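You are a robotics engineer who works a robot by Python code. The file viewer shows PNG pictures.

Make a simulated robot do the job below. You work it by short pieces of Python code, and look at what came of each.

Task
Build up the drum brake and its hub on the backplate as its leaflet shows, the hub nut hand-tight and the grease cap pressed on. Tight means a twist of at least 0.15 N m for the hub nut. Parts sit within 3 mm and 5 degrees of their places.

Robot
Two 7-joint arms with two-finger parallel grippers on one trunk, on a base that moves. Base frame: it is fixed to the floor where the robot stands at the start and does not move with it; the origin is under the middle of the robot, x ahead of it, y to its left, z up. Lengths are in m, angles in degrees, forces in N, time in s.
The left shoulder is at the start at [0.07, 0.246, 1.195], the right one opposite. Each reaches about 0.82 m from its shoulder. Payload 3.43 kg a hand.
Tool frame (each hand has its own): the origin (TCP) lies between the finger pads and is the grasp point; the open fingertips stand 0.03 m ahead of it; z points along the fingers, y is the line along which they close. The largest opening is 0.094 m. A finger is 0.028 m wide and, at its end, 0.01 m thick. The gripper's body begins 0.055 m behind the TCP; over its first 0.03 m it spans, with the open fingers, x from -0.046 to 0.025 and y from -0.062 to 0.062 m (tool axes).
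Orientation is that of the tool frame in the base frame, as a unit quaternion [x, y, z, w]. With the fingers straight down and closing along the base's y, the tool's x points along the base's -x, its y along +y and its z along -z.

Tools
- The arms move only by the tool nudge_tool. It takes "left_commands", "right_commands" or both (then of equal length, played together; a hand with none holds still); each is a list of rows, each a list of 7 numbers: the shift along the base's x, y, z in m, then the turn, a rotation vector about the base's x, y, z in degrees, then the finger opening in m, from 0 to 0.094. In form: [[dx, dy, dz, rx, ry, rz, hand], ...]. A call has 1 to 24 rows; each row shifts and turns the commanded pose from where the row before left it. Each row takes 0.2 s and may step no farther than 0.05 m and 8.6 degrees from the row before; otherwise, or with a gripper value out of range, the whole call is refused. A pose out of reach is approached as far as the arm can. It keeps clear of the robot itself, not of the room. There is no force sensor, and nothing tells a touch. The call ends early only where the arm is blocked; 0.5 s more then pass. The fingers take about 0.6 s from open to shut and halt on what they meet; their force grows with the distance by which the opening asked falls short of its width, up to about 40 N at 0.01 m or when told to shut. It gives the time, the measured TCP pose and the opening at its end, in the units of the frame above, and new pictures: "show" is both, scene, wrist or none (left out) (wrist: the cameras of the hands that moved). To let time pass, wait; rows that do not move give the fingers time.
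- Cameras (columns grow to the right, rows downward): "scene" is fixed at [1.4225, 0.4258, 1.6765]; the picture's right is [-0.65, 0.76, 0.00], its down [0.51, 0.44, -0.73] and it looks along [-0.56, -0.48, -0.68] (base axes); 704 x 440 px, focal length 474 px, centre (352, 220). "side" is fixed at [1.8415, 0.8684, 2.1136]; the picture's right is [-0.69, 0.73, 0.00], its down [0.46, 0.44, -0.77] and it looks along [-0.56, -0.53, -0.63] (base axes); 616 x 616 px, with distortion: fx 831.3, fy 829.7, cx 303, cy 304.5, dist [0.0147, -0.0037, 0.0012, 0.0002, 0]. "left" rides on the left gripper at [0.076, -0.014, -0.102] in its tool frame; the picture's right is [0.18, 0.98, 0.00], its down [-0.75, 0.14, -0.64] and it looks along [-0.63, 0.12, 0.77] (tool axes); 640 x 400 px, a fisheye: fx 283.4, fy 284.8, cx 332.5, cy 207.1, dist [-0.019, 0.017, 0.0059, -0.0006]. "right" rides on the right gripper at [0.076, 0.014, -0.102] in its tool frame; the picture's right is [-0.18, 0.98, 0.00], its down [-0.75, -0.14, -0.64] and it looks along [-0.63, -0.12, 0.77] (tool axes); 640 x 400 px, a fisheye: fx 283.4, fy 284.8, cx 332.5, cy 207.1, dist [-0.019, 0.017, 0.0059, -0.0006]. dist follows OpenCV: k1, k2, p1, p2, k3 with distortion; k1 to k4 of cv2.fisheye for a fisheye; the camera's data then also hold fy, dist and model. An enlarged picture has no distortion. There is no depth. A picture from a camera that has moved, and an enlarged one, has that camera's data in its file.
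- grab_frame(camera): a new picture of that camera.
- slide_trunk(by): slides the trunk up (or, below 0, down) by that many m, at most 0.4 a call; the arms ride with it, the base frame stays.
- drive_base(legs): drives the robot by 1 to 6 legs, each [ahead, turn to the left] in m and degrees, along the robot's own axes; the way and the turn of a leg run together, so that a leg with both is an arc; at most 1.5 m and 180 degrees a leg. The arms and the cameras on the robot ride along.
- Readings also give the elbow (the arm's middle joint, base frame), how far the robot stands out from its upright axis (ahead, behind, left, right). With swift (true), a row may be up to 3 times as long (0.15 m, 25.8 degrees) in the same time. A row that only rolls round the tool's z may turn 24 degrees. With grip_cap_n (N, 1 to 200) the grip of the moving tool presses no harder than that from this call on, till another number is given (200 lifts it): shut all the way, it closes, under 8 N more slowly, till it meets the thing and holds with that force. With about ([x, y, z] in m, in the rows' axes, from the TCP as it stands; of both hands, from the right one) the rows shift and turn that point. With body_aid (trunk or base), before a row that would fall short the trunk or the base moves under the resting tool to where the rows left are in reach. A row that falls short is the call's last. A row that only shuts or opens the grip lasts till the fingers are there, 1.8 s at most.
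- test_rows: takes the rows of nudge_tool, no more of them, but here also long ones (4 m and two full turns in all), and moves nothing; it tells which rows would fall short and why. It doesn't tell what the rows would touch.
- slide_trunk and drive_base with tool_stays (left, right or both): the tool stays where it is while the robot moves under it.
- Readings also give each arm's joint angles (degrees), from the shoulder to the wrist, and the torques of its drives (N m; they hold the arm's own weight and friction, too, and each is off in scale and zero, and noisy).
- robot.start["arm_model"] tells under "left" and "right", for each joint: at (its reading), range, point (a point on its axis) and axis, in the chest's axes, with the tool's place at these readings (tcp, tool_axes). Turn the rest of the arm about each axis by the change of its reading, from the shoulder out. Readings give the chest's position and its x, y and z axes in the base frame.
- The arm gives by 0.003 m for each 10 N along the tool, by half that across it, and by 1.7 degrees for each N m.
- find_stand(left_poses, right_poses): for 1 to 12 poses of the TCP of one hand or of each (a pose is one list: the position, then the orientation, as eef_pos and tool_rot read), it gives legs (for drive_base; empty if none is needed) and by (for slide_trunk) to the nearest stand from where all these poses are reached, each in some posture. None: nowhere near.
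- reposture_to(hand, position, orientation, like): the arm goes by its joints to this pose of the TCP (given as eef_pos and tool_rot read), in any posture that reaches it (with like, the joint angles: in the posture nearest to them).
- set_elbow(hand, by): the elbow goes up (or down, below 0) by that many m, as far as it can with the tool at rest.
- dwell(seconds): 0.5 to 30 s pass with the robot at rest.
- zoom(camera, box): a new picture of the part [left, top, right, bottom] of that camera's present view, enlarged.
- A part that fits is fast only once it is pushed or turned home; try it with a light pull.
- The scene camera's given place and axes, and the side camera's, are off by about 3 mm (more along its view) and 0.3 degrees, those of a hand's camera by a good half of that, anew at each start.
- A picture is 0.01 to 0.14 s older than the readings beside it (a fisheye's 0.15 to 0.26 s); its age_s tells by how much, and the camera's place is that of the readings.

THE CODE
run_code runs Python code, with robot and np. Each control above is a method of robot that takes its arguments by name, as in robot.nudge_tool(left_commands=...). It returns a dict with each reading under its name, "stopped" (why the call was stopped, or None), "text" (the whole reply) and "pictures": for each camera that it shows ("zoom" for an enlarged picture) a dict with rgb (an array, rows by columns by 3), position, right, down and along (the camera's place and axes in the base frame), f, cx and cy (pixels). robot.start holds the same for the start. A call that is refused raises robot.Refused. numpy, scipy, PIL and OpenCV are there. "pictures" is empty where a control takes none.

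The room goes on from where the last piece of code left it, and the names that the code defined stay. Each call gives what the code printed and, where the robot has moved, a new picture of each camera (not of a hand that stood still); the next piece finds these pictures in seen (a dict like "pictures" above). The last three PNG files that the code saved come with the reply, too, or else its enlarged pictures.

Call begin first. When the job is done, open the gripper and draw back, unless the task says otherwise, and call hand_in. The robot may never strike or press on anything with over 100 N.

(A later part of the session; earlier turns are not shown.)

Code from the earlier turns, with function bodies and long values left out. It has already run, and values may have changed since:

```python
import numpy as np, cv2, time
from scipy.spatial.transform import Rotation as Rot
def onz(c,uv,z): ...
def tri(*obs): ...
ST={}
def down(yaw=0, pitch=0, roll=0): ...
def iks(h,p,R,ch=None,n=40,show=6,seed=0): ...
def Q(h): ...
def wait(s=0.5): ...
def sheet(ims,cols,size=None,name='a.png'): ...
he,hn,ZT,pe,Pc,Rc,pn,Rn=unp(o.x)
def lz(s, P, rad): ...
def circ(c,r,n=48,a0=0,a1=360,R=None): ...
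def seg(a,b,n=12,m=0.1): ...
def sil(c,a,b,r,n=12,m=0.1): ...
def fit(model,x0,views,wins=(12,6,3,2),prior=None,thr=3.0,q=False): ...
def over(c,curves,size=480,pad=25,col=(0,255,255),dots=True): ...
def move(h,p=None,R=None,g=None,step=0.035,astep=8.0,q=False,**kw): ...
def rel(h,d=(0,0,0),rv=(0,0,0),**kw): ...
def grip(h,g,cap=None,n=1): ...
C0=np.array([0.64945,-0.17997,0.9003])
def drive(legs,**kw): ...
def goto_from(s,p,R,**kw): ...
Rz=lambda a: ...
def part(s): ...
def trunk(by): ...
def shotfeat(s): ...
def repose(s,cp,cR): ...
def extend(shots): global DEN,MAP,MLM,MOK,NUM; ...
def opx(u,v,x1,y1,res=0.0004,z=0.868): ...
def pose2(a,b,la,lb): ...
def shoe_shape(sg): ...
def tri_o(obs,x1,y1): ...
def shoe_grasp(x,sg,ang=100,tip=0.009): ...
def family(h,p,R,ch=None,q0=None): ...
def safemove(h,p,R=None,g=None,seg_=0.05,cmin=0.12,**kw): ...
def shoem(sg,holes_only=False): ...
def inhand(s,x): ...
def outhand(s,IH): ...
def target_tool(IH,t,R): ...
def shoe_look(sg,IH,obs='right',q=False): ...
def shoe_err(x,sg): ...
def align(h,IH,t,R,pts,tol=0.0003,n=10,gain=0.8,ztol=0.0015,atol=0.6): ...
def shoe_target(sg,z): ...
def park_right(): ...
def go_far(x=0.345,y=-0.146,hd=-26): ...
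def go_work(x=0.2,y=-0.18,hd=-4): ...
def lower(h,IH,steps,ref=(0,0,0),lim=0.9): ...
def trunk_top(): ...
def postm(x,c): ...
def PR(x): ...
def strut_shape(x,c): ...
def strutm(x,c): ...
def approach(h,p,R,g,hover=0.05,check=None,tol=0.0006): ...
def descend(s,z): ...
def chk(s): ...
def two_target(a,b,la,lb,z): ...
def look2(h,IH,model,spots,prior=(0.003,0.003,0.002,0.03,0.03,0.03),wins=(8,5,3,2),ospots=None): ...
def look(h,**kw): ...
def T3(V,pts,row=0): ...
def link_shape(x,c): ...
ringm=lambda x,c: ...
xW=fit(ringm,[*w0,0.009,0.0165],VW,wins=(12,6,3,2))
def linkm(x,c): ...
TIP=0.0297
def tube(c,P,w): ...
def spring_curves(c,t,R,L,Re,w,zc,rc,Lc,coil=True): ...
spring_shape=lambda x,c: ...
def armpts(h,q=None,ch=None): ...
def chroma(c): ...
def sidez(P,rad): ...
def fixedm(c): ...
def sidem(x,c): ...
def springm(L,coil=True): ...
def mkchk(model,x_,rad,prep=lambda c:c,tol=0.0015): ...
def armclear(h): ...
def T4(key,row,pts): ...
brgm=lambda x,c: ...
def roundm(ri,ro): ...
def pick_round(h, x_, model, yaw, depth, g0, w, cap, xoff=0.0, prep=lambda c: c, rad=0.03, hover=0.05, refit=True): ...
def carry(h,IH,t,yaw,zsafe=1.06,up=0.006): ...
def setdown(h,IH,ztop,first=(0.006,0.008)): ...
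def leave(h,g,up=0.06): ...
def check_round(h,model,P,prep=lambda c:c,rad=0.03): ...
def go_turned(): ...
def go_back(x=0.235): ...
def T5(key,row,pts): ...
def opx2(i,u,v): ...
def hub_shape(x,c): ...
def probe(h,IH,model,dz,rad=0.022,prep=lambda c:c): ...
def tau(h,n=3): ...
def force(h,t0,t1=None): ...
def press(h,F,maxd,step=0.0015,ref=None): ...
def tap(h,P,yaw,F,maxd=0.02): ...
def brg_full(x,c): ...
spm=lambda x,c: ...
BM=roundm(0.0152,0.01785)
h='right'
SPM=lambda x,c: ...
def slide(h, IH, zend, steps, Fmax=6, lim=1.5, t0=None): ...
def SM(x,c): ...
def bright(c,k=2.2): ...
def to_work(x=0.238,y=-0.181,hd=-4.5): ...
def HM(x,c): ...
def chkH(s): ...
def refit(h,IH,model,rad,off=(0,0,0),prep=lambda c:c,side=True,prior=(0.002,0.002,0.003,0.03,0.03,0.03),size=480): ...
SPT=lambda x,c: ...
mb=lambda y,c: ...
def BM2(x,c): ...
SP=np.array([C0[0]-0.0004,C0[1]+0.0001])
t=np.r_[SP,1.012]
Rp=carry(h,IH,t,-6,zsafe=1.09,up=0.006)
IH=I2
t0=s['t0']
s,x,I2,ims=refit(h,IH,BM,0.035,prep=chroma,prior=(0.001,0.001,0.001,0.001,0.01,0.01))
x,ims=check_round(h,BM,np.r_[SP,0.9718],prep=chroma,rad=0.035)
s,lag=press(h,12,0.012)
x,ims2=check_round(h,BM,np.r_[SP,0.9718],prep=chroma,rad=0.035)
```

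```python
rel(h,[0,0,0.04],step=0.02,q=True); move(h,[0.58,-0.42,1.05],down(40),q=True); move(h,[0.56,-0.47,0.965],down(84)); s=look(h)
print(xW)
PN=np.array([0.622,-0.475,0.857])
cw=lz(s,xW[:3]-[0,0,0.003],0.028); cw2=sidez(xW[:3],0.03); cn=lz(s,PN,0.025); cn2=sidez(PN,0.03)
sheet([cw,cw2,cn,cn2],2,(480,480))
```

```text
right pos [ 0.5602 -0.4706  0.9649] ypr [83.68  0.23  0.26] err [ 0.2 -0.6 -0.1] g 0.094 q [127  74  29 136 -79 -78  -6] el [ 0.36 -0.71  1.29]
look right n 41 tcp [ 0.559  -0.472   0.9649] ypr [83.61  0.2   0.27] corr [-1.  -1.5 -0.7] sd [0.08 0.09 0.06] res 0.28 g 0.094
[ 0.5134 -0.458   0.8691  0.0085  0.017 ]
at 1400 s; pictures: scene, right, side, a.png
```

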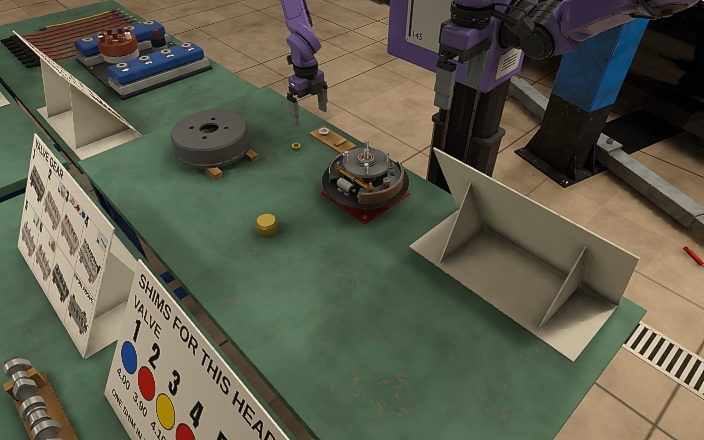

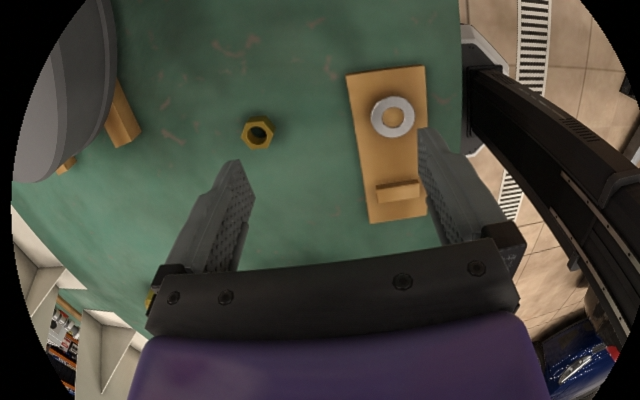

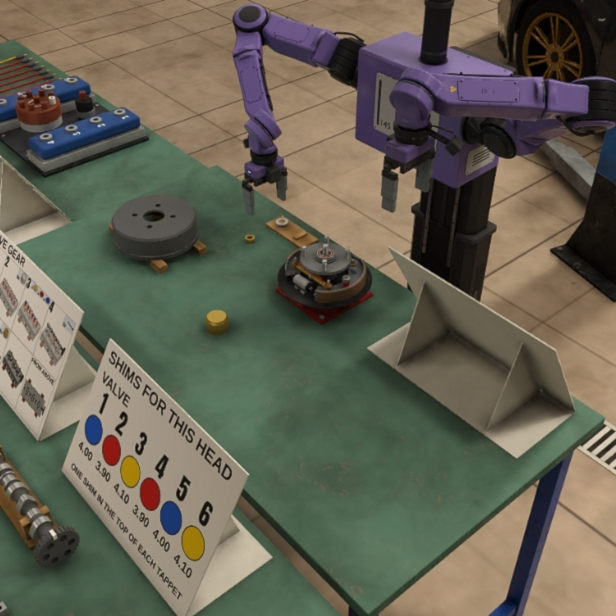

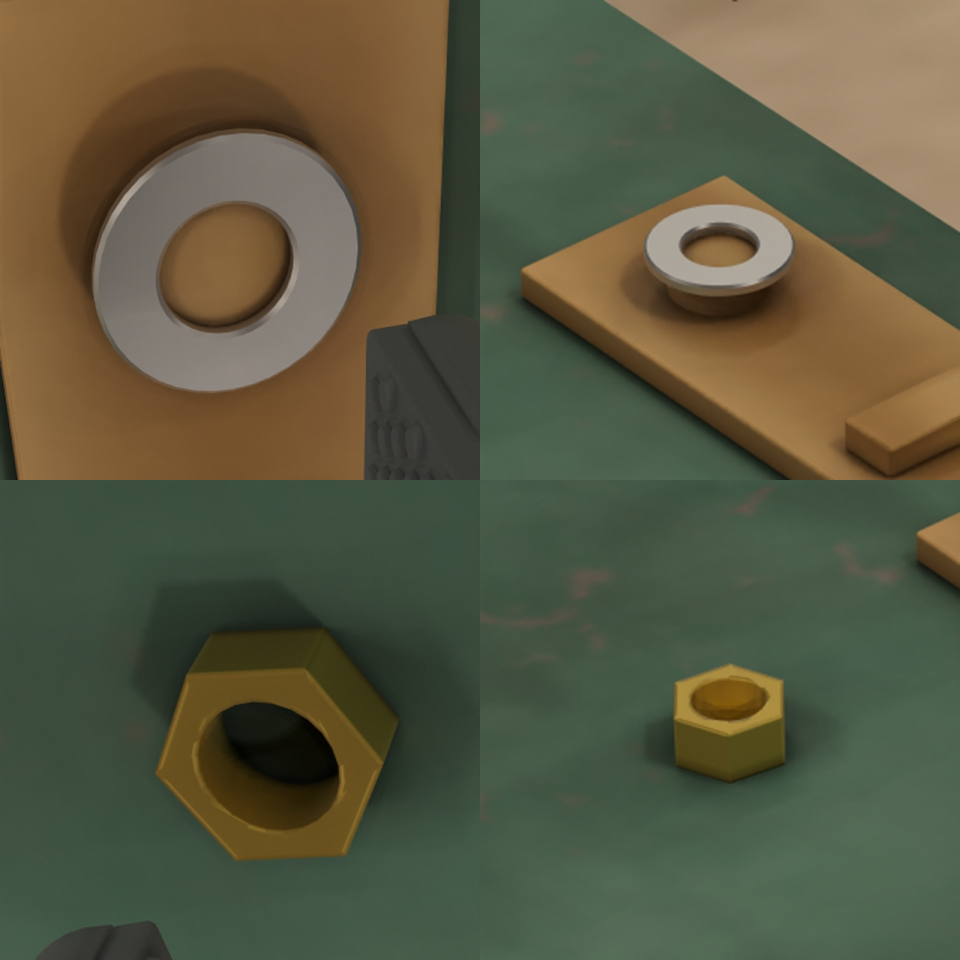

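```python
WM=roundm(0.0087,0.017)
xw=fit(WM,np.r_[xW[:3],0,0,0],[cw,cw2],wins=(8,4,2),prior=[0.002,0.002,0.002,0.001,0.01,0.01],thr=2)
def hexpts(x,af,z=0):
    R=PR(x); return [x[:3]+R.apply([af/np.sqrt(3)*np.cos(np.pi/6+i*np.pi/3),af/np.sqrt(3)*np.sin(np.pi/6+i*np.pi/3),z]) for i in range(6)]
def nutm(x,c,af,ri,hh):
    T=hexpts(x,af,-0.0003); B=hexpts(x,af,-hh+0.0003); out=[circ(x[:3],ri,24,R=PR(x))]
    for i in range(6):
        a,b=T[i],T[(i+1)%6]; n=(a+b)/2-(x[:3]); vis=np.dot(np.array(c['position'])-(a+b)/2,n*[1,1,0])>0
        out.append(seg(a,b,8,0.15)); 
        if vis: out.append(seg(B[i],B[(i+1)%6],8,0.15))
    return out
k=cn['rgb'].shape[1]/480; k2=cn2['rgb'].shape[1]/480
Pn=tri((cn,np.array([269,285])*k),(cn2,np.array([249,219])*k2))[0]; Pv=tri((cn,np.array([382,283])*k),(cn2,np.array([195,203])*k2)); print(Pn,Pv)
Pv=onz(cn,np.array([382,283])*k,Pn[2]); a0=np.arctan2(*(Pv-Pn)[[1,0]])-np.pi/6; print(np.degrees(a0),np.linalg.norm(Pv-Pn)*np.sqrt(3))
NM0=lambda y,c:nutm(np.r_[y[:4],0,0],c,y[4],y[5],y[6])
y=fit(NM0,np.r_[Pn,a0,0.024,0.0085,Pn[2]-ZT],[cn,cn2],wins=(8,4,2),thr=2); print(np.degrees(y[3]))
sheet([over(c,WM(xw,c),400,pad=50) for c in (cw,cw2)]+[over(c,NM0(y,c),400,pad=50) for c in (cn,cn2)],2)
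family(h,xw[:3]+[0,0,0.047],down(84))
```

```text
fit [0.51341, -0.45813, 0.86882, 0.0, -0.01454, -0.00917] sd [0.01 0.01 0.03 1.   1.86 2.2 ] n 120 / 132 med px 0.59
[ 0.6197 -0.473   0.863 ] (array([ 0.6153, -0.4775,  0.8636]), array([0.0119, 0.0119]))
134.024668883984 0.023514120371277775
fit [0.61992, -0.47279, 0.8633, 2.36838, 0.02421, 0.00834, 0.01323] sd [0.01 0.01 0.02 2.26 0.02 0.01 0.03] n 184 / 184 med px 0.42
135.6980608018917
  m 0 [  1.  75. 147. 139. -94. -99.  -2.] [ 0.29 -0.7   1.17] [0.607 0.498 0.496]
  m 0 [  1.  75. 147. 139. -94. -99.  -2.] [ 0.29 -0.7   1.17] [0.607 0.498 0.496]
  m 0 [  1.  75. 147. 139. -94. -99.  -2.] [ 0.29 -0.7   1.17] [0.607 0.498 0.496]
  m 0 [  1.  75. 147. 139. -94. -99.  -2.] [ 0.29 -0.7   1.17] [0.607 0.498 0.496]
  m 5 [104.  77.  40. 139. -94. -77.  -0.] [ 0.35 -0.71  1.26] [0.607 0.498 0.496]
  m 5 [124.  66.  19. 139. -95. -65.   1.] [ 0.38 -0.69  1.31] [0.607 0.498 0.496]
  m 5 [125.  65.  18. 139. -95. -63.   1.] [ 0.39 -0.69  1.31] [0.607 0.498 0.496]
  m 5 [127.  62.  16. 139. -95. -61.   1.] [ 0.39 -0.69  1.32] [0.607 0.498 0.496]
  m 0 [135.   1.  -3. 139. 164.  -5. 107.] [ 0.51 -0.45  1.44] [0.58  0.498 0.496]
  m 0 [ 135.    4.   -3.  139. -164.   -5.   74.] [ 0.51 -0.46  1.44] [0.587 0.498 0.496]
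at 1400 s; pictures: a.png
```

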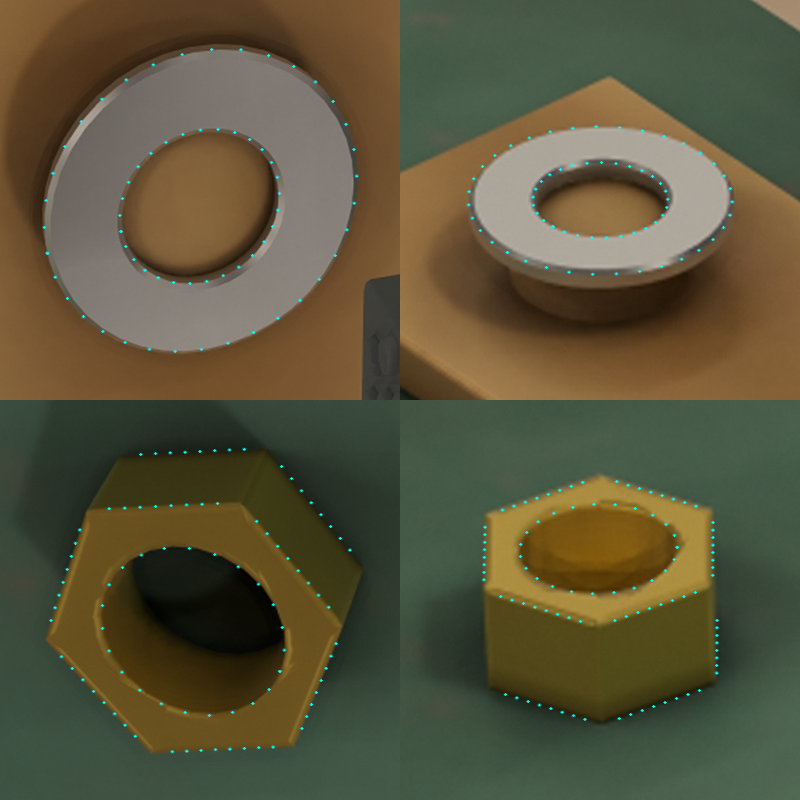

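```python
xN=np.r_[y[:4],0,0]; NM=lambda x,c:nutm(x,c,0.0242,0.00834,0.0132)
move(h,[0.57,-0.47,1.0],q=True); drive([[-0.04,0]]); s=look(h)
def pick2(h,x_,model,yaw,depth,g0,cap,prep=lambda c:c,rad=0.03,hover=0.05,tol=0.0006):
    x_=x_.copy(); Rg=down(yaw); pg=x_[:3]+[0,0,TIP-depth]
    s=approach(h,pg,Rg,g0,hover=hover,check=mkchk(model,x_,rad,prep),tol=tol)
    s=descend(s,pg[2]); print('  grasp err',((pg-s['p'])*1000).round(2))
    grip(h,0.0,cap=cap); s=look(h,q=True); print('  after grip',((pg-s['p'])*1000).round(2)); IH=inhand(s,x_); IH=(IH[0]*[1,0,1],IH[1]); trunk_top()
    return refit(h,IH,model,rad,prep=prep,prior=(0.001,0.001,0.001,0.05,0.02,0.02))
xw[4:]=0
s,x,IH,ims=pick2(h,xw,WM,84,0.0046,0.042,15,rad=0.026); print(IH[0]); sheet(ims,2)
```

```text
drive None [0.2043, -0.1749, -4.2] chest [0.206, -0.1717, 1.2581]
look right n 44 tcp [ 0.5307 -0.4679  1.0006] ypr [84.    0.27  0.12] corr [-1.8 -1.2  1.1] sd [0.11 0.11 0.08] res 0.28 g 0.094
right pos [ 0.5125 -0.4602  0.9417] ypr [83.92  0.31  0.18] err [-0.9 -2.1 -2.2] g 0.0422 q [123  70  28 136 -85 -72  -4] el [ 0.34 -0.7   1.3 ]
look right n 36 tcp [ 0.5125 -0.4606  0.9411] ypr [83.96  0.32  0.14] corr [-0.3 -0.3 -0.4] sd [0.08 0.1  0.08] res 0.32 g 0.0422
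  part shift [ -0.04   0.03   0.2  -67.31   0.26  -0.1 ]
  edge share 0.80
  servo n 37 err mm [-0.88 -2.21 -2.19] deg [0.   0.21 0.03]
  servo n 35 err mm [-0.72 -0.34  0.09] deg [ 0.34 -0.16  0.04]
  servo n 35 err mm [-0.49 -0.09  0.24] deg [0.03 0.24 0.02]
  part shift [ -0.     0.07   0.02 -53.62   0.05  -0.08]
  edge share 0.83
  grasp err [ 0.07  0.39 -0.42]
right grip 0.033
  after grip [-0.23  0.46 -0.12]
look right n 35 tcp [ 0.5136 -0.4585  0.9157] ypr [83.96 -0.03 -0.08] corr [-0.8 -0.6 -0.1] sd [0.06 0.09 0.07] res 0.34 g 0.033
fit [0.51363, -0.45787, 0.89024, 0.03194, 0.00165, 0.00387] sd [ 0.02  0.02  0.02 12.06  1.84  2.32] n 96 / 132 med px 0.69
  in-hand change mm [-0.16  0.04  0.23] deg [-0.15 -0.04 -1.84] tilt [0.09 0.22] g 0.033
[-0.0006  0.      0.0254]
at 1415 s; pictures: scene, right, left, side, a.png
```

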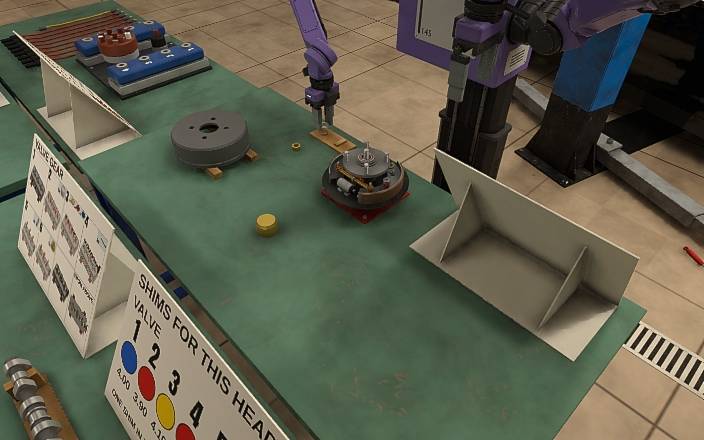

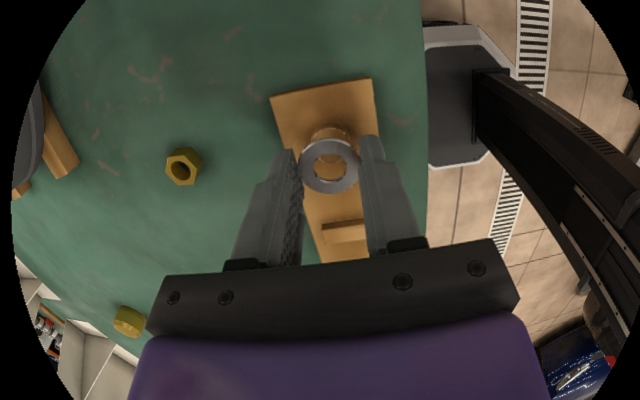

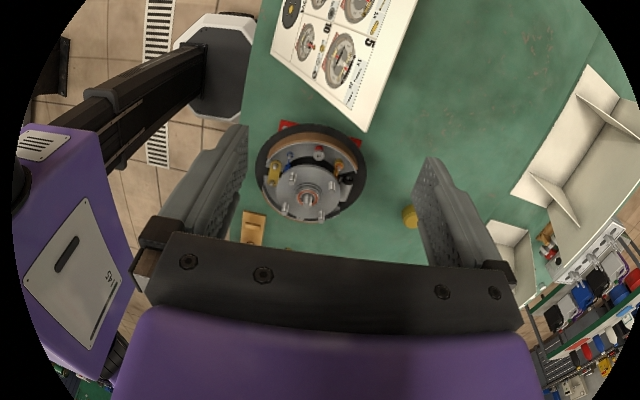

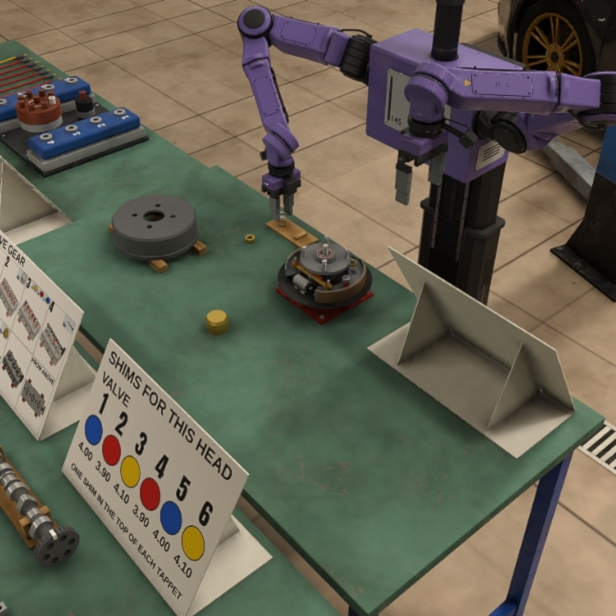

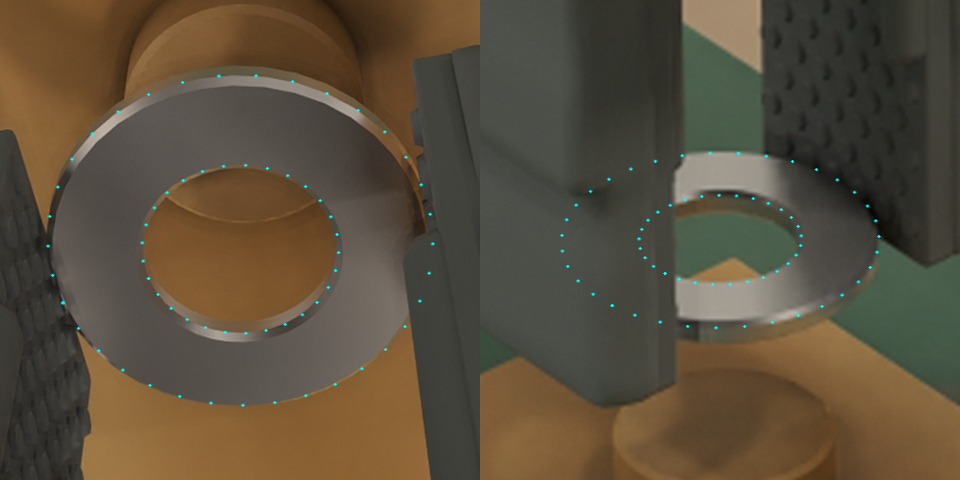

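```python
t=np.r_[SP,1.002]
Rp=carry(h,IH,t,-6,zsafe=1.075,up=0.028)
s=look(h); V=[lz(s,np.r_[SP,0.988],0.022),sidez(np.r_[SP,0.988],0.03)]
SPT2=lambda x,c:[circ(x[:3],x[3],24)]+sil(c,[x[0],x[1],0.975],[x[0],x[1],0.992],x[4])
xs2=fit(SPT2,np.r_[SP,0.9955,0.0059,0.008],V,wins=(8,4,2),thr=2); print((xs2[:2]-C0[:2])*1000)
sheet([over(k,SPT2(xs2,k),480,pad=120) for k in V],2)
```

```text
right pos [ 0.649  -0.1775  1.074 ] ypr [-5.96  0.02 -0.34] err [ 0.5  2.2 -1. ] g 0.033 q [130   0  49  96 -26 -67  85] el [ 0.49 -0.42  1.43]
look right n 34 tcp [ 0.6484 -0.1775  1.0762] ypr [-5.86  0.1  -0.35] corr [0.7 0.9 1.5] sd [0.16 0.18 0.11] res 0.41 g 0.033
look right n 42 tcp [ 0.6482 -0.181   1.0555] ypr [-5.81  0.07 -0.35] corr [0.3 1.  0.2] sd [0.14 0.15 0.1 ] res 0.45 g 0.033
fit [0.64942, -0.17997, 0.99523, 0.00601, 0.00775] sd [0.02 0.01 0.03 0.02 0.01] n 73 / 96 med px 0.26
[-0.0303  0.0037]
at 1422 s; pictures: scene, right, side, a.png
```

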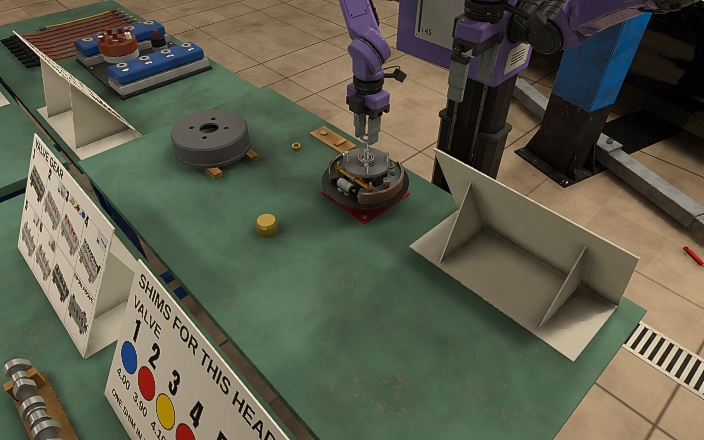

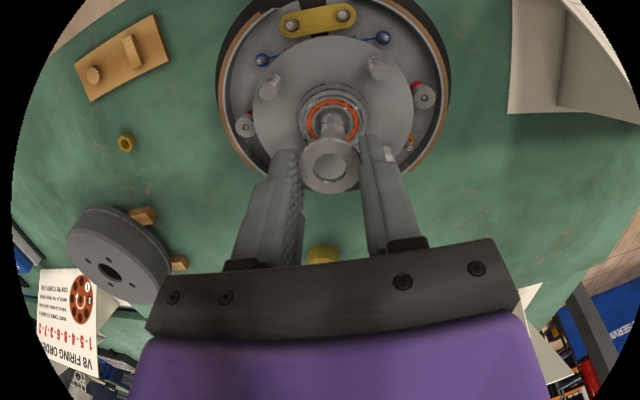

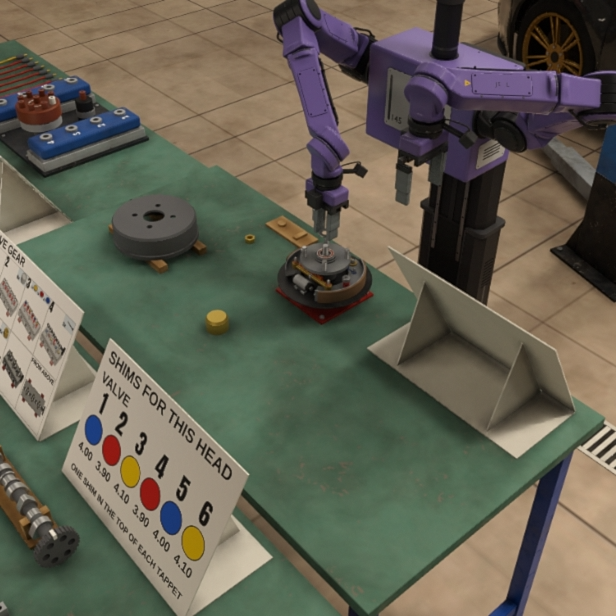

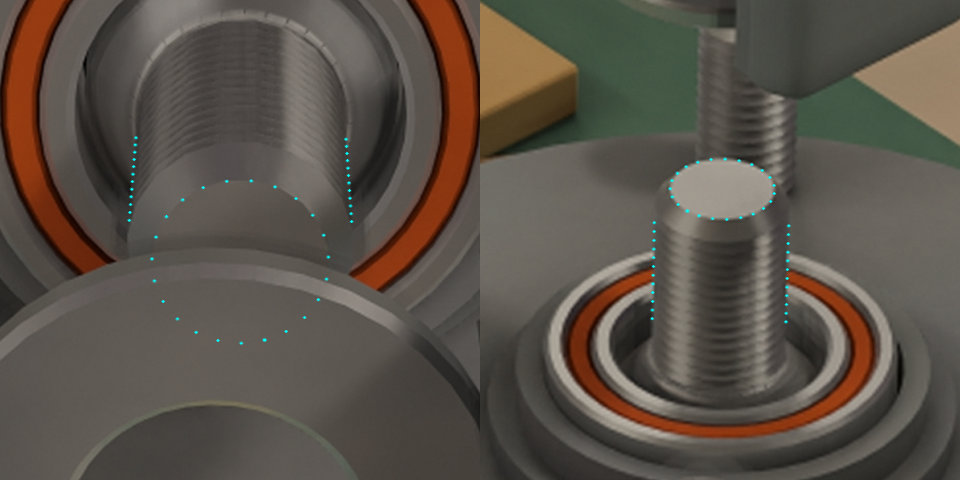

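```python
SP=C0[:2]+[-0.0001,0]; t=np.r_[SP,1.002]; pT,RT=target_tool(IH,t,Rp)
goto_from(s,pT+[0,0,0.004],RT,step=0.01,q=True)
s=align(h,IH,t,Rp,[0,0,0],tol=0.0004,atol=0.5,ztol=0.003)
s=slide(h,IH,0.9770,[0.004,0.002,0.002,0.002,0.002,0.005],Fmax=3.5)
print('tips above bearing',(s['p'][2]-TIP-0.9722)*1000)
s,x,I2,ims=refit(h,IH,WM,0.03,prior=(0.001,0.001,0.001,0.05,0.03,0.03)); print((x[:3]-C0)*1000); sheet(ims,2)
```

```text
align n 45 max 0.29 [ 0.26  0.13 -2.95] [-0.29 -0.15  0.29]
  z 1.0008 xy [-0.16 -0.2 ] lag -0.2 F [-0.4 -0.2  0.3] n 47
  z 0.9994 xy [-0.42 -0.39] lag 0.4 F [-0.3 -0.3  0.1] n 47
  z 0.9971 xy [-0.51 -0.24] lag 0.1 F [-0.3 -0.5  0.8] n 45
  z 0.9951 xy [-0.23 -0.09] lag 0.1 F [ 0.3  0.3 -0.8] n 44
  z 0.9933 xy [-0.49 -0.32] lag 0.3 F [-0.4 -0.8  1.1] n 43
  z 0.9884 xy [-0.53 -0.25] lag 0.4 F [ 0.1  0.3 -0.3] n 42
  z 0.9834 xy [-0.73 -0.46] lag 0.4 F [ 0.7  0.9 -1.4] n 39
  z 0.9786 xy [-0.41 -0.15] lag 0.6 F [ 0.4  0.5 -1. ] n 39
  z 0.9770 xy [-0.39  0.03] lag 0.6 F [-1.3 -0.8 -0.9] n 40
tips above bearing 0.5329175235194716
look right n 39 tcp [ 0.6486 -0.1799  1.0025] ypr [-6.3  -0.22 -0.01] corr [-0.3 -0.3 -0.1] sd [0.11 0.11 0.08] res 0.31 g 0.033
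fit [0.64873, -0.18006, 0.97686, -1.58666, -0.02084, -0.08179] sd [ 0.02  0.02  0.03 11.59  3.3   2.93] n 70 / 132 med px 0.49
  in-hand change mm [ 0.33 -0.14  0.19] deg [ 0.86 -4.92  2.49] tilt [-1.19 -4.69] g 0.033
[-0.7174 -0.0916 76.5636]
at 1437 s; pictures: scene, right, left, side, a.png
```

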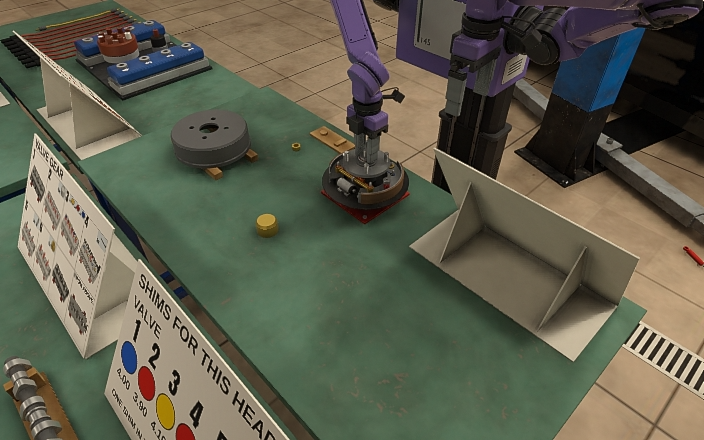

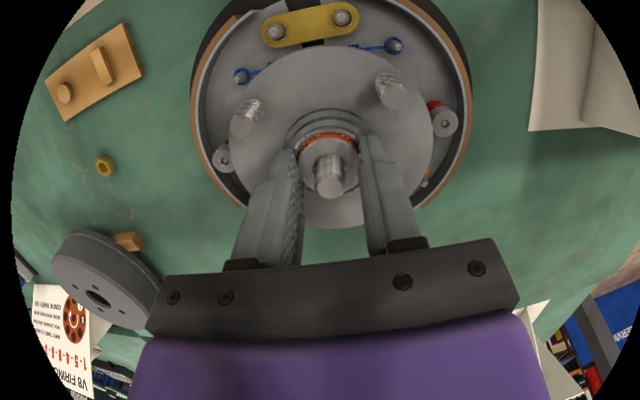

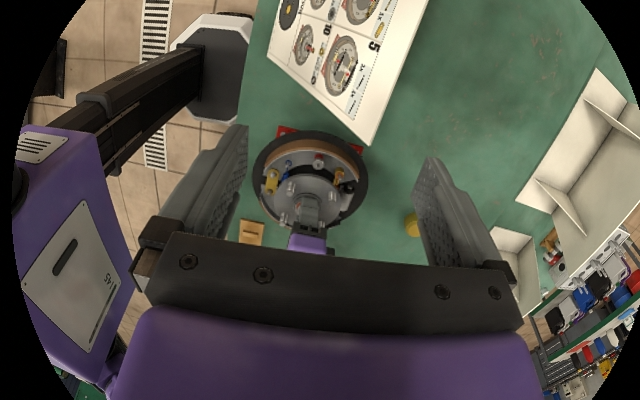

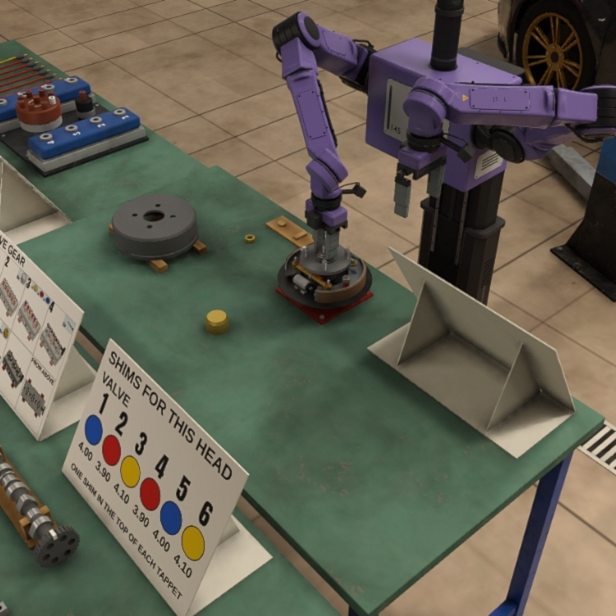

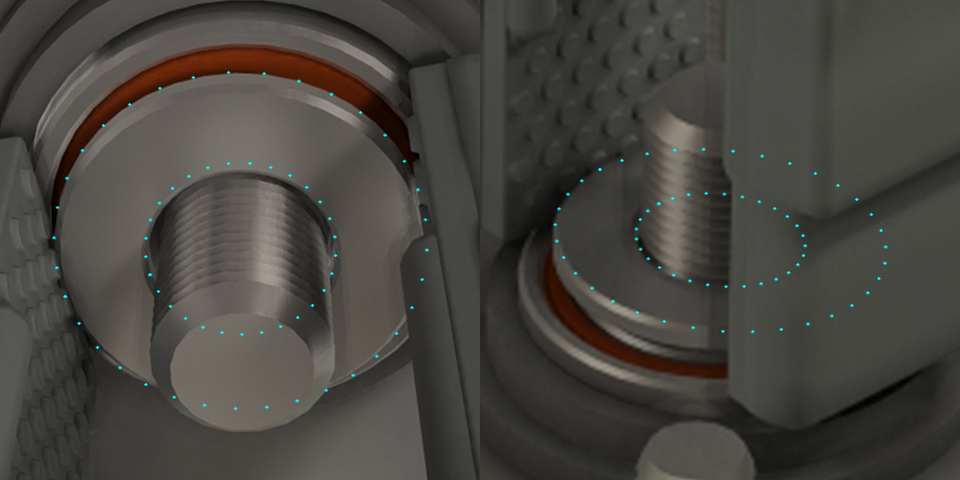

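```python
grip(h,0.040); wait(0.5); trunk(0.010); grip(h,0.021); s=look(h,q=True); trunk(0.9765+TIP-s['p'][2])
s,lag=press(h,6,0.008); print('tips z',s['p'][2]-TIP)
trunk_top(); rel(h,[0,0,0.02],q=True); grip(h,0.094,cap=200)
x,ims=check_round(h,WM,np.r_[SP,0.9746],rad=0.03); print(x[2]); sheet(ims,2)
```

```text
right grip 0.0406
right grip 0.0211
   down 1.5 lag 0.4 tip z 0.0756 F [-0.  -0.4  0.1]
   down 3.0 lag 1.9 tip z 0.0755 F [-0.  -0.  -3.9]
   down 4.5 lag 3.3 tip z 0.0755 F [ 0.4  0.4 -6.3]
tips z 0.9757514474268539
right grip 0.0936
look right n 27 tcp [ 0.6479 -0.1802  1.0506] ypr [-6.3  -0.26 -0.06] corr [ 0.3  0.8 -0.5] sd [0.16 0.16 0.11] res 0.28 g 0.0936
fit [0.64958, -0.18016, 0.97481, 1e-05, -0.05706, 0.02278] sd [0.02 0.02 0.03 1.   2.37 2.45] n 83 / 132 med px 0.60
  off [ 0.23 -0.19  0.21] tilt [-3.3  1.3]
0.9748053804985121
at 1451 s; pictures: scene, right, left, side, a.png
```

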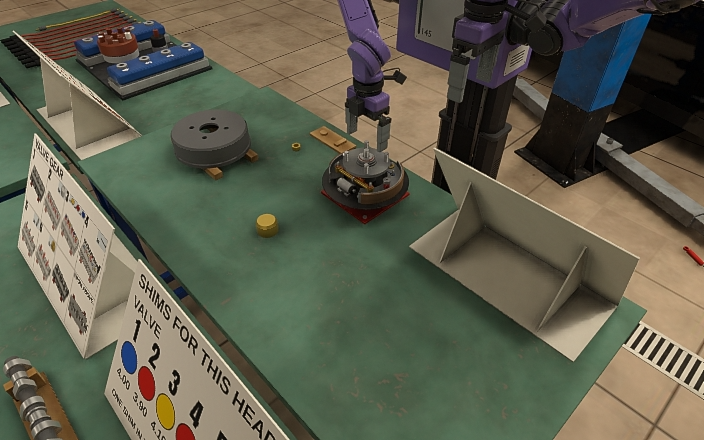

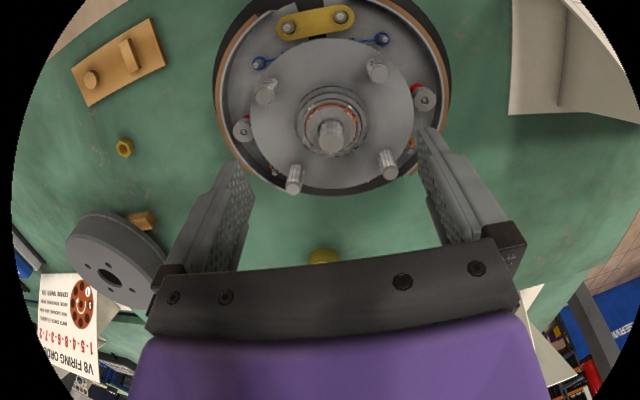

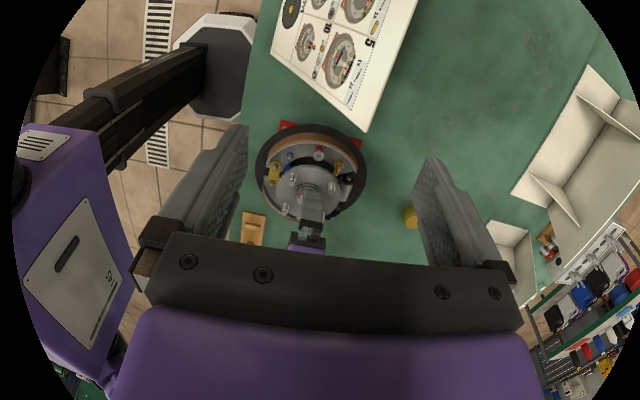

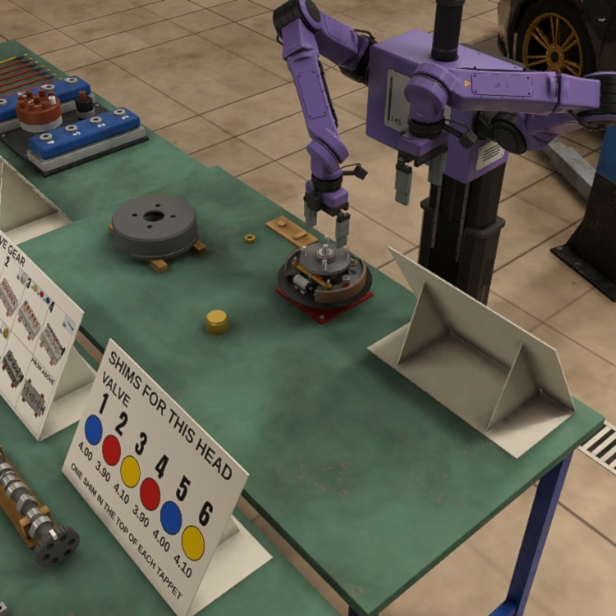

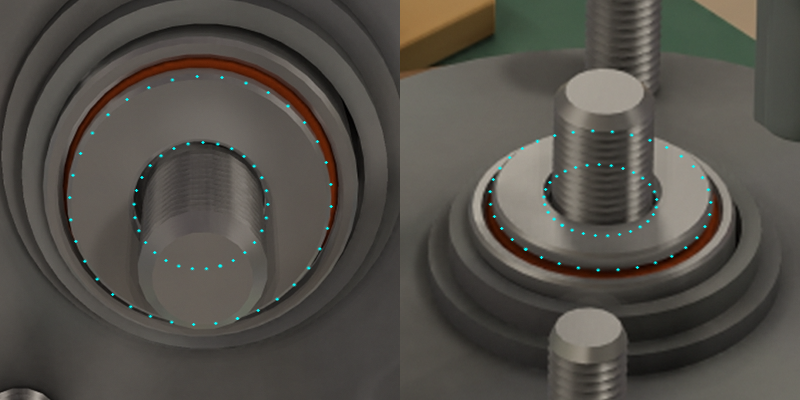

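```python
move(h,[0.63,-0.40,1.04],down(45.7),q=True)
s,x,IH,ims=pick2(h,xN,NM,np.degrees(xN[3])-90,0.009,0.036,30,rad=0.024,tol=0.0004); print(IH[0],IH[1].as_rotvec(degrees=True)); sheet(ims,2)
for yaw in (240,174,84,-6,-70):
    r=iks(h,np.r_[SP,1.02],down(yaw),None,n=20,show=0); r=[o for o in r if o[1][5]<0 and o[1][2]>20 and o[1][2]<70]; print(yaw,[np.round(o[1]) for o in r[:2]])
```

```text
right pos [ 0.6215 -0.4726  0.9352] ypr [45.9   0.06 -0.15] err [1.6 0.2 1.2] g 0.0364 q [119  50  32 114 -69 -61  18] el [ 0.43 -0.65  1.33]
look right n 33 tcp [ 0.6202 -0.4735  0.9351] ypr [45.99 -0.12 -0.05] corr [-0.9 -1.3 -0.4] sd [0.09 0.06 0.05] res 0.26 g 0.0364
  part shift [-0.03 -0.09  0.3  -4.46  0.38 -1.42]
  edge share 1.00
  servo n 25 err mm [-0.03  0.13  0.64] deg [ 0.17 -0.08  0.18]
  servo n 25 err mm [-0.06  0.25  0.66] deg [-0.16  0.32  0.24]
  servo n 25 err mm [-0.46  0.15 -0.26] deg [ 0.18 -0.15 -0.31]
  servo n 25 err mm [ 0.83  0.02 -0.13] deg [ 0.18 -0.12  0.2 ]
  servo n 25 err mm [0.37 0.97 1.04] deg [-0.18  0.27  0.22]
  servo n 25 err mm [-0.28 -0.72 -0.18] deg [ 0.06 -0.2  -0.49]
  servo n 25 err mm [-0.14  0.63  0.96] deg [-0.25  0.19  0.05]
  part shift [ 0.02 -0.06  0.16 -3.06  1.07 -2.32]
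  edge share 0.96
  grasp err [-0.24  0.57  0.54]
right grip 0.023
  after grip [-0.49  0.57  0.96]
look right n 27 tcp [ 0.6207 -0.4733  0.9054] ypr [45.69  0.26  0.1 ] corr [ 0.1 -0.3  0.4] sd [0.1  0.07 0.06] res 0.51 g 0.023
fit [0.62085, -0.47315, 0.88563, 2.36623, -0.00419, -0.00971] sd [0.01 0.01 0.01 2.64 1.59 1.32] n 175 / 192 med px 0.56
  in-hand change mm [-0.2  -0.07  0.07] deg [ 0.58 -0.27  0.14] tilt [-0.24 -0.56] g 0.023
[-0.0002 -0.0001  0.0198] [-126.7995 -127.0429   -0.6936]
240 [array([ 116.,    4.,   54.,   93.,  -41.,  -69., -154.]), array([137., -19.,  31.,  93.,   1., -49., 172.])]
174 [array([ 140.,  -23.,   27.,   93.,   10.,  -49., -129.])]
84 [array([127.,  -5.,  43.,  93., -26., -58., -11.]), array([140., -23.,  27.,  93.,  11., -49., -39.])]
-6 [array([106.,  10.,  65.,  93., -50., -81., 101.]), array([109.,   9.,  62.,  93., -48., -78.,  99.])]
-70 [array([114.,   6.,  57.,  93., -44., -72., 159.]), array([140., -23.,  27.,  93.,  10., -49., 115.])]
at 1468 s; pictures: scene, right, side, a.png
```

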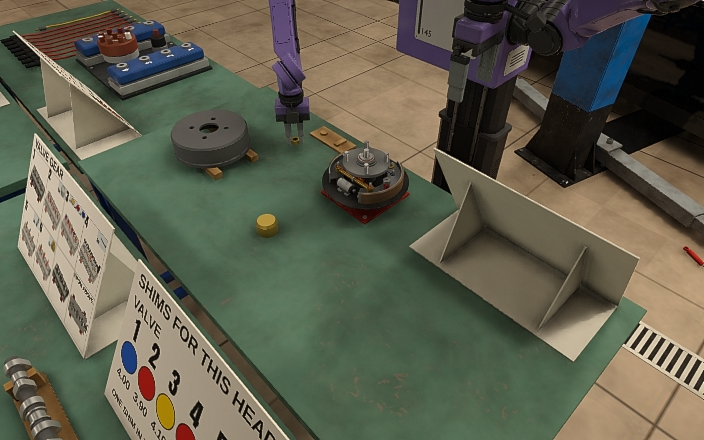

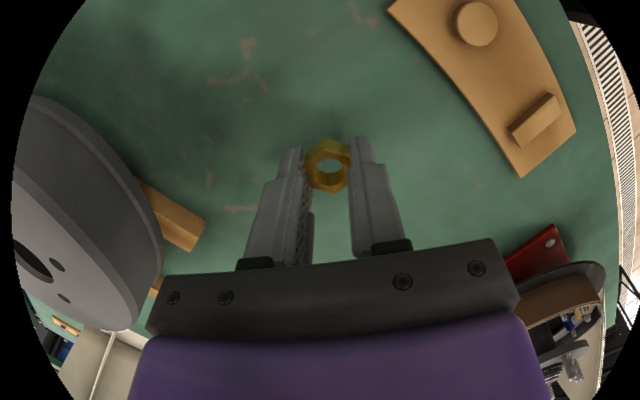

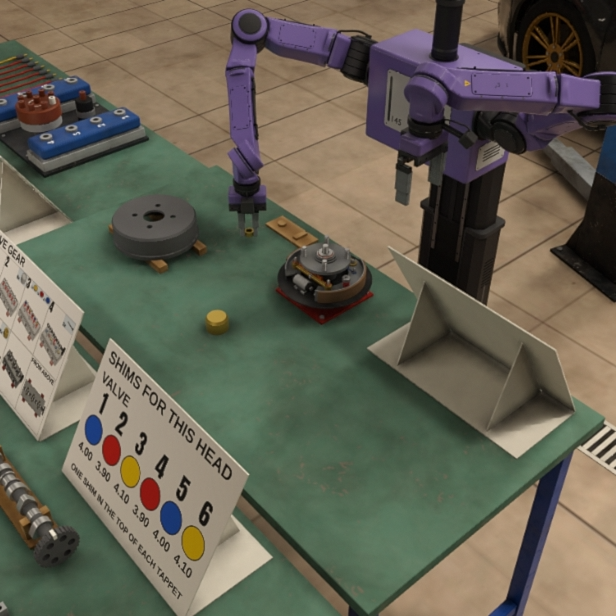

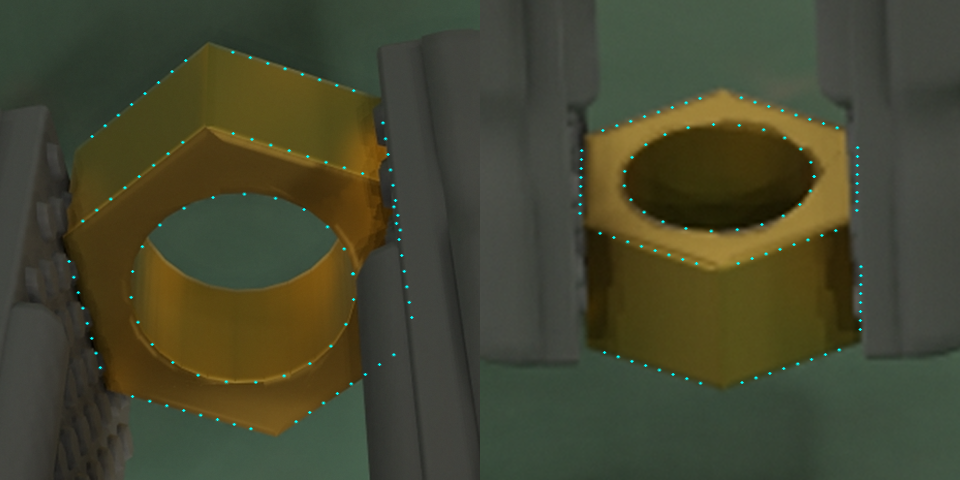

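```python
IH=(np.array([-0.0002,0,0.0198]),down(45.7).inv()*Rot.from_euler('z',135.7,degrees=True))
move(h,[0.622,-0.47,1.05],step=0.025,q=True); move(h,np.r_[SP,1.06],down(110),q=True); move(h,np.r_[SP,1.06],down(215)); s=look(h)
def spin(h,deg,dz=0.0,step=12,**kw):
    n=max(1,int(np.ceil(abs(deg)/step))); return rel(h,[0,0,dz],[0,0,deg],astep=abs(deg)/n+1e-6,q=True,**kw)
print(ST['right_joint torques'],Q(h))
for i in range(3):
    rel(h,rv=[0,0,-8],q=True); print(ST['right_joint torques'][4:],Q(h)[6],tau(h,2)[4:])
for i in range(3):
    rel(h,rv=[0,0,8],q=True); print(ST['right_joint torques'][4:],Q(h)[6],tau(h,2)[4:])
s=look(h)
```

```text
right pos [ 0.6493 -0.1779  1.0598] ypr [-145.34    0.07    0.22] err [-0.1  2.1 -0.2] g 0.023 q [  97   15   82   96  -53 -100 -109] el [ 0.53 -0.49  1.29]
look right n 29 tcp [ 0.6502 -0.177   1.0608] ypr [-145.42    0.06    0.13] corr [1.6 1.8 0.9] sd [0.17 0.15 0.09] res 0.39 g 0.023
[14.64, 0.97, 8.99, -0.75, 0.02, -0.01, 0.04] [  97.    15.1   81.4   95.5  -53.3  -99.6 -108.7]
[0.1, 0.02, 0.03] -101.8 [ 0.015 -0.035 -0.025]
[-0.01, 0.02, 0.05] -94.3 [ 0.005 -0.04  -0.01 ]
[0.07, 0.03, 0.02] -87.6 [-0.015 -0.03  -0.025]
[-0.06, -0.1, -0.03] -94.8 [ 0.02 -0.05  0.01]
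[-0.05, -0.1, -0.02] -101.3 [ 0.    -0.03   0.015]
[0.01, -0.04, -0.04] -109.0 [ 0.01  -0.025  0.005]
look right n 29 tcp [ 0.6492 -0.1783  1.0604] ypr [-145.22    0.03    0.14] corr [1.1 1.  0. ] sd [0.17 0.15 0.09] res 0.36 g 0.023
at 1486 s; pictures: scene, right, side
```

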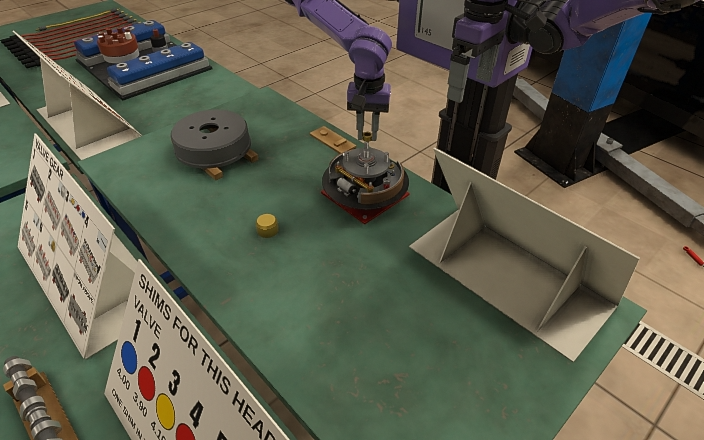

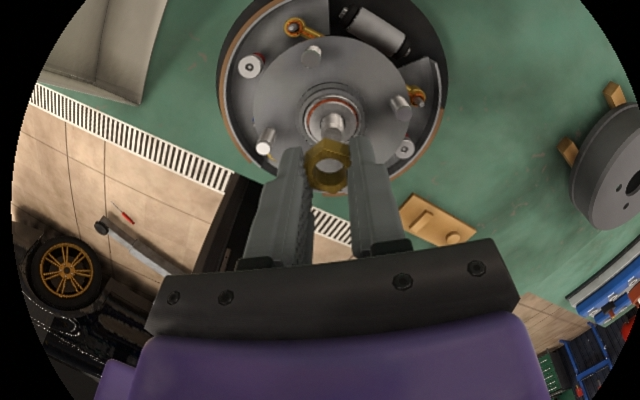

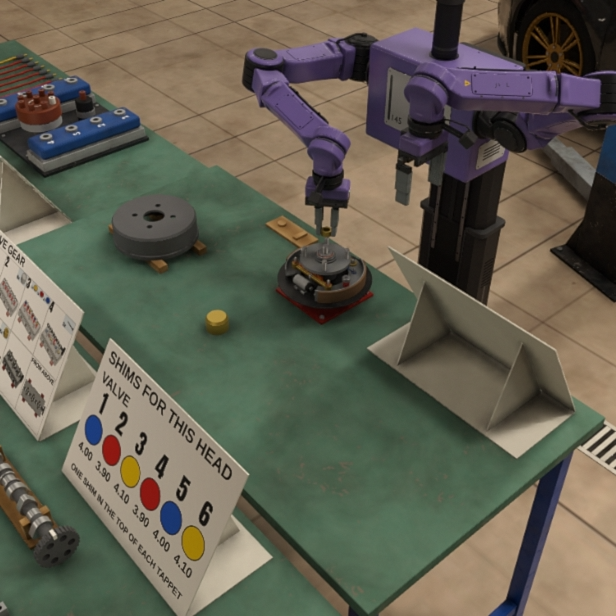

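```python
Rp=down(215)*IH[1]; t=np.r_[SP,0.9955+0.0132+0.002]; pT,RT=target_tool(IH,t,Rp)
goto_from(s,pT+[0,0,0.003],RT,step=0.01,q=True)
s=align(h,IH,t,Rp,[0,0,-0.013],tol=0.0003,atol=0.5,ztol=0.003)
s,x,I2,ims=refit(h,IH,NM,0.024,prior=(0.001,0.001,0.001,0.05,0.01,0.01)); print((x[:3]-C0)*1000)
s=slide(h,IH,0.990,[0.002,0.0015],Fmax=3.5); tN0=s['t0']
s,x,I2,ims2=refit(h,IH,NM,0.024,prior=(0.001,0.001,0.001,0.05,0.01,0.01)); print((x[:3]-C0)*1000); sheet(ims+ims2,2)
```

```text
align n 30 max 0.59 [-0.59 -0.04 -5.37] [0.14 0.1  0.22]
  align n 28 max 0.50 [0.14 0.48 0.4 ] [0.13 0.1  0.23]
  align n 28 max 1.09 [-1.02 -0.38  0.7 ] [0.15 0.01 0.23]
  align n 28 max 0.29 [-0.28  0.04  1.03] [0.18 0.05 0.22]
look right n 28 tcp [ 0.6498 -0.1799  1.0295] ypr [-145.24    0.04    0.16] corr [ 0.7  0.2 -0.3] sd [0.18 0.13 0.11] res 0.44 g 0.023
fit [0.64968, -0.17997, 1.0097, -0.96225, 0.00479, 0.00492] sd [0.02 0.02 0.03 2.52 1.51 1.28] n 165 / 192 med px 0.57
  in-hand change mm [ 0.09 -0.06  0.02] deg [ 0.55 -0.04 -0.1 ] tilt [0.27 0.28] g 0.023
[  0.2343  -0.0029 109.3979]
  z 1.0074 xy [0.32 0.07] lag -0.3 F [ 0.2 -0.2 -0.1] n 27
  z 1.0062 xy [0.42 0.15] lag 0.1 F [ 0.6  1.3 -0.8] n 30
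  z 1.0047 xy [-0.36  0.24] lag 0.1 F [-0.2 -0.7  0.8] n 30
  z 1.0030 xy [-0.05  0.11] lag -0.1 F [ 0.1  1.  -0.1] n 31
  z 1.0020 xy [-0.01 -0.02] lag 0.4 F [ 0.2  1.  -0.5] n 31
  z 1.0001 xy [-0.14  0.09] lag -0.1 F [ 0.4  1.4 -0.4] n 30
  z 0.9988 xy [ 0.15 -0.01] lag 0.2 F [-0.1  0.6  0.2] n 30
  z 0.9973 xy [0.16 0.08] lag 0.2 F [ 1.1  1.2 -0. ] n 30
  z 0.9961 xy [-0.11 -0.13] lag 0.5 F [0.9 0.6 0.2] n 28
  z 0.9954 xy [-0.38 -0.35] lag 1.3 F [-0.3  0.1 -2.5] n 29
  z 0.9954 xy [-0.34 -0.39] lag 2.8 F [-0.5  0.3 -4.7] n 28
  contact
look right n 29 tcp [ 0.6493 -0.1803  1.0153] ypr [-145.23    0.03    0.11] corr [ 0.  -0.3 -0.4] sd [0.18 0.12 0.09] res 0.38 g 0.023
fit [0.64883, -0.18059, 0.99507, -0.98238, 0.01823, 0.0148] sd [0.02 0.01 0.03 2.15 1.57 1.11] n 166 / 192 med px 0.54
  in-hand change mm [-0.37 -0.1   0.39] deg [ 1.45 -0.08  1.05] tilt [1.04 0.85] g 0.023
[-0.6239 -0.6163 94.7655]
at 1507 s; pictures: scene, right, left, side, a.png
```

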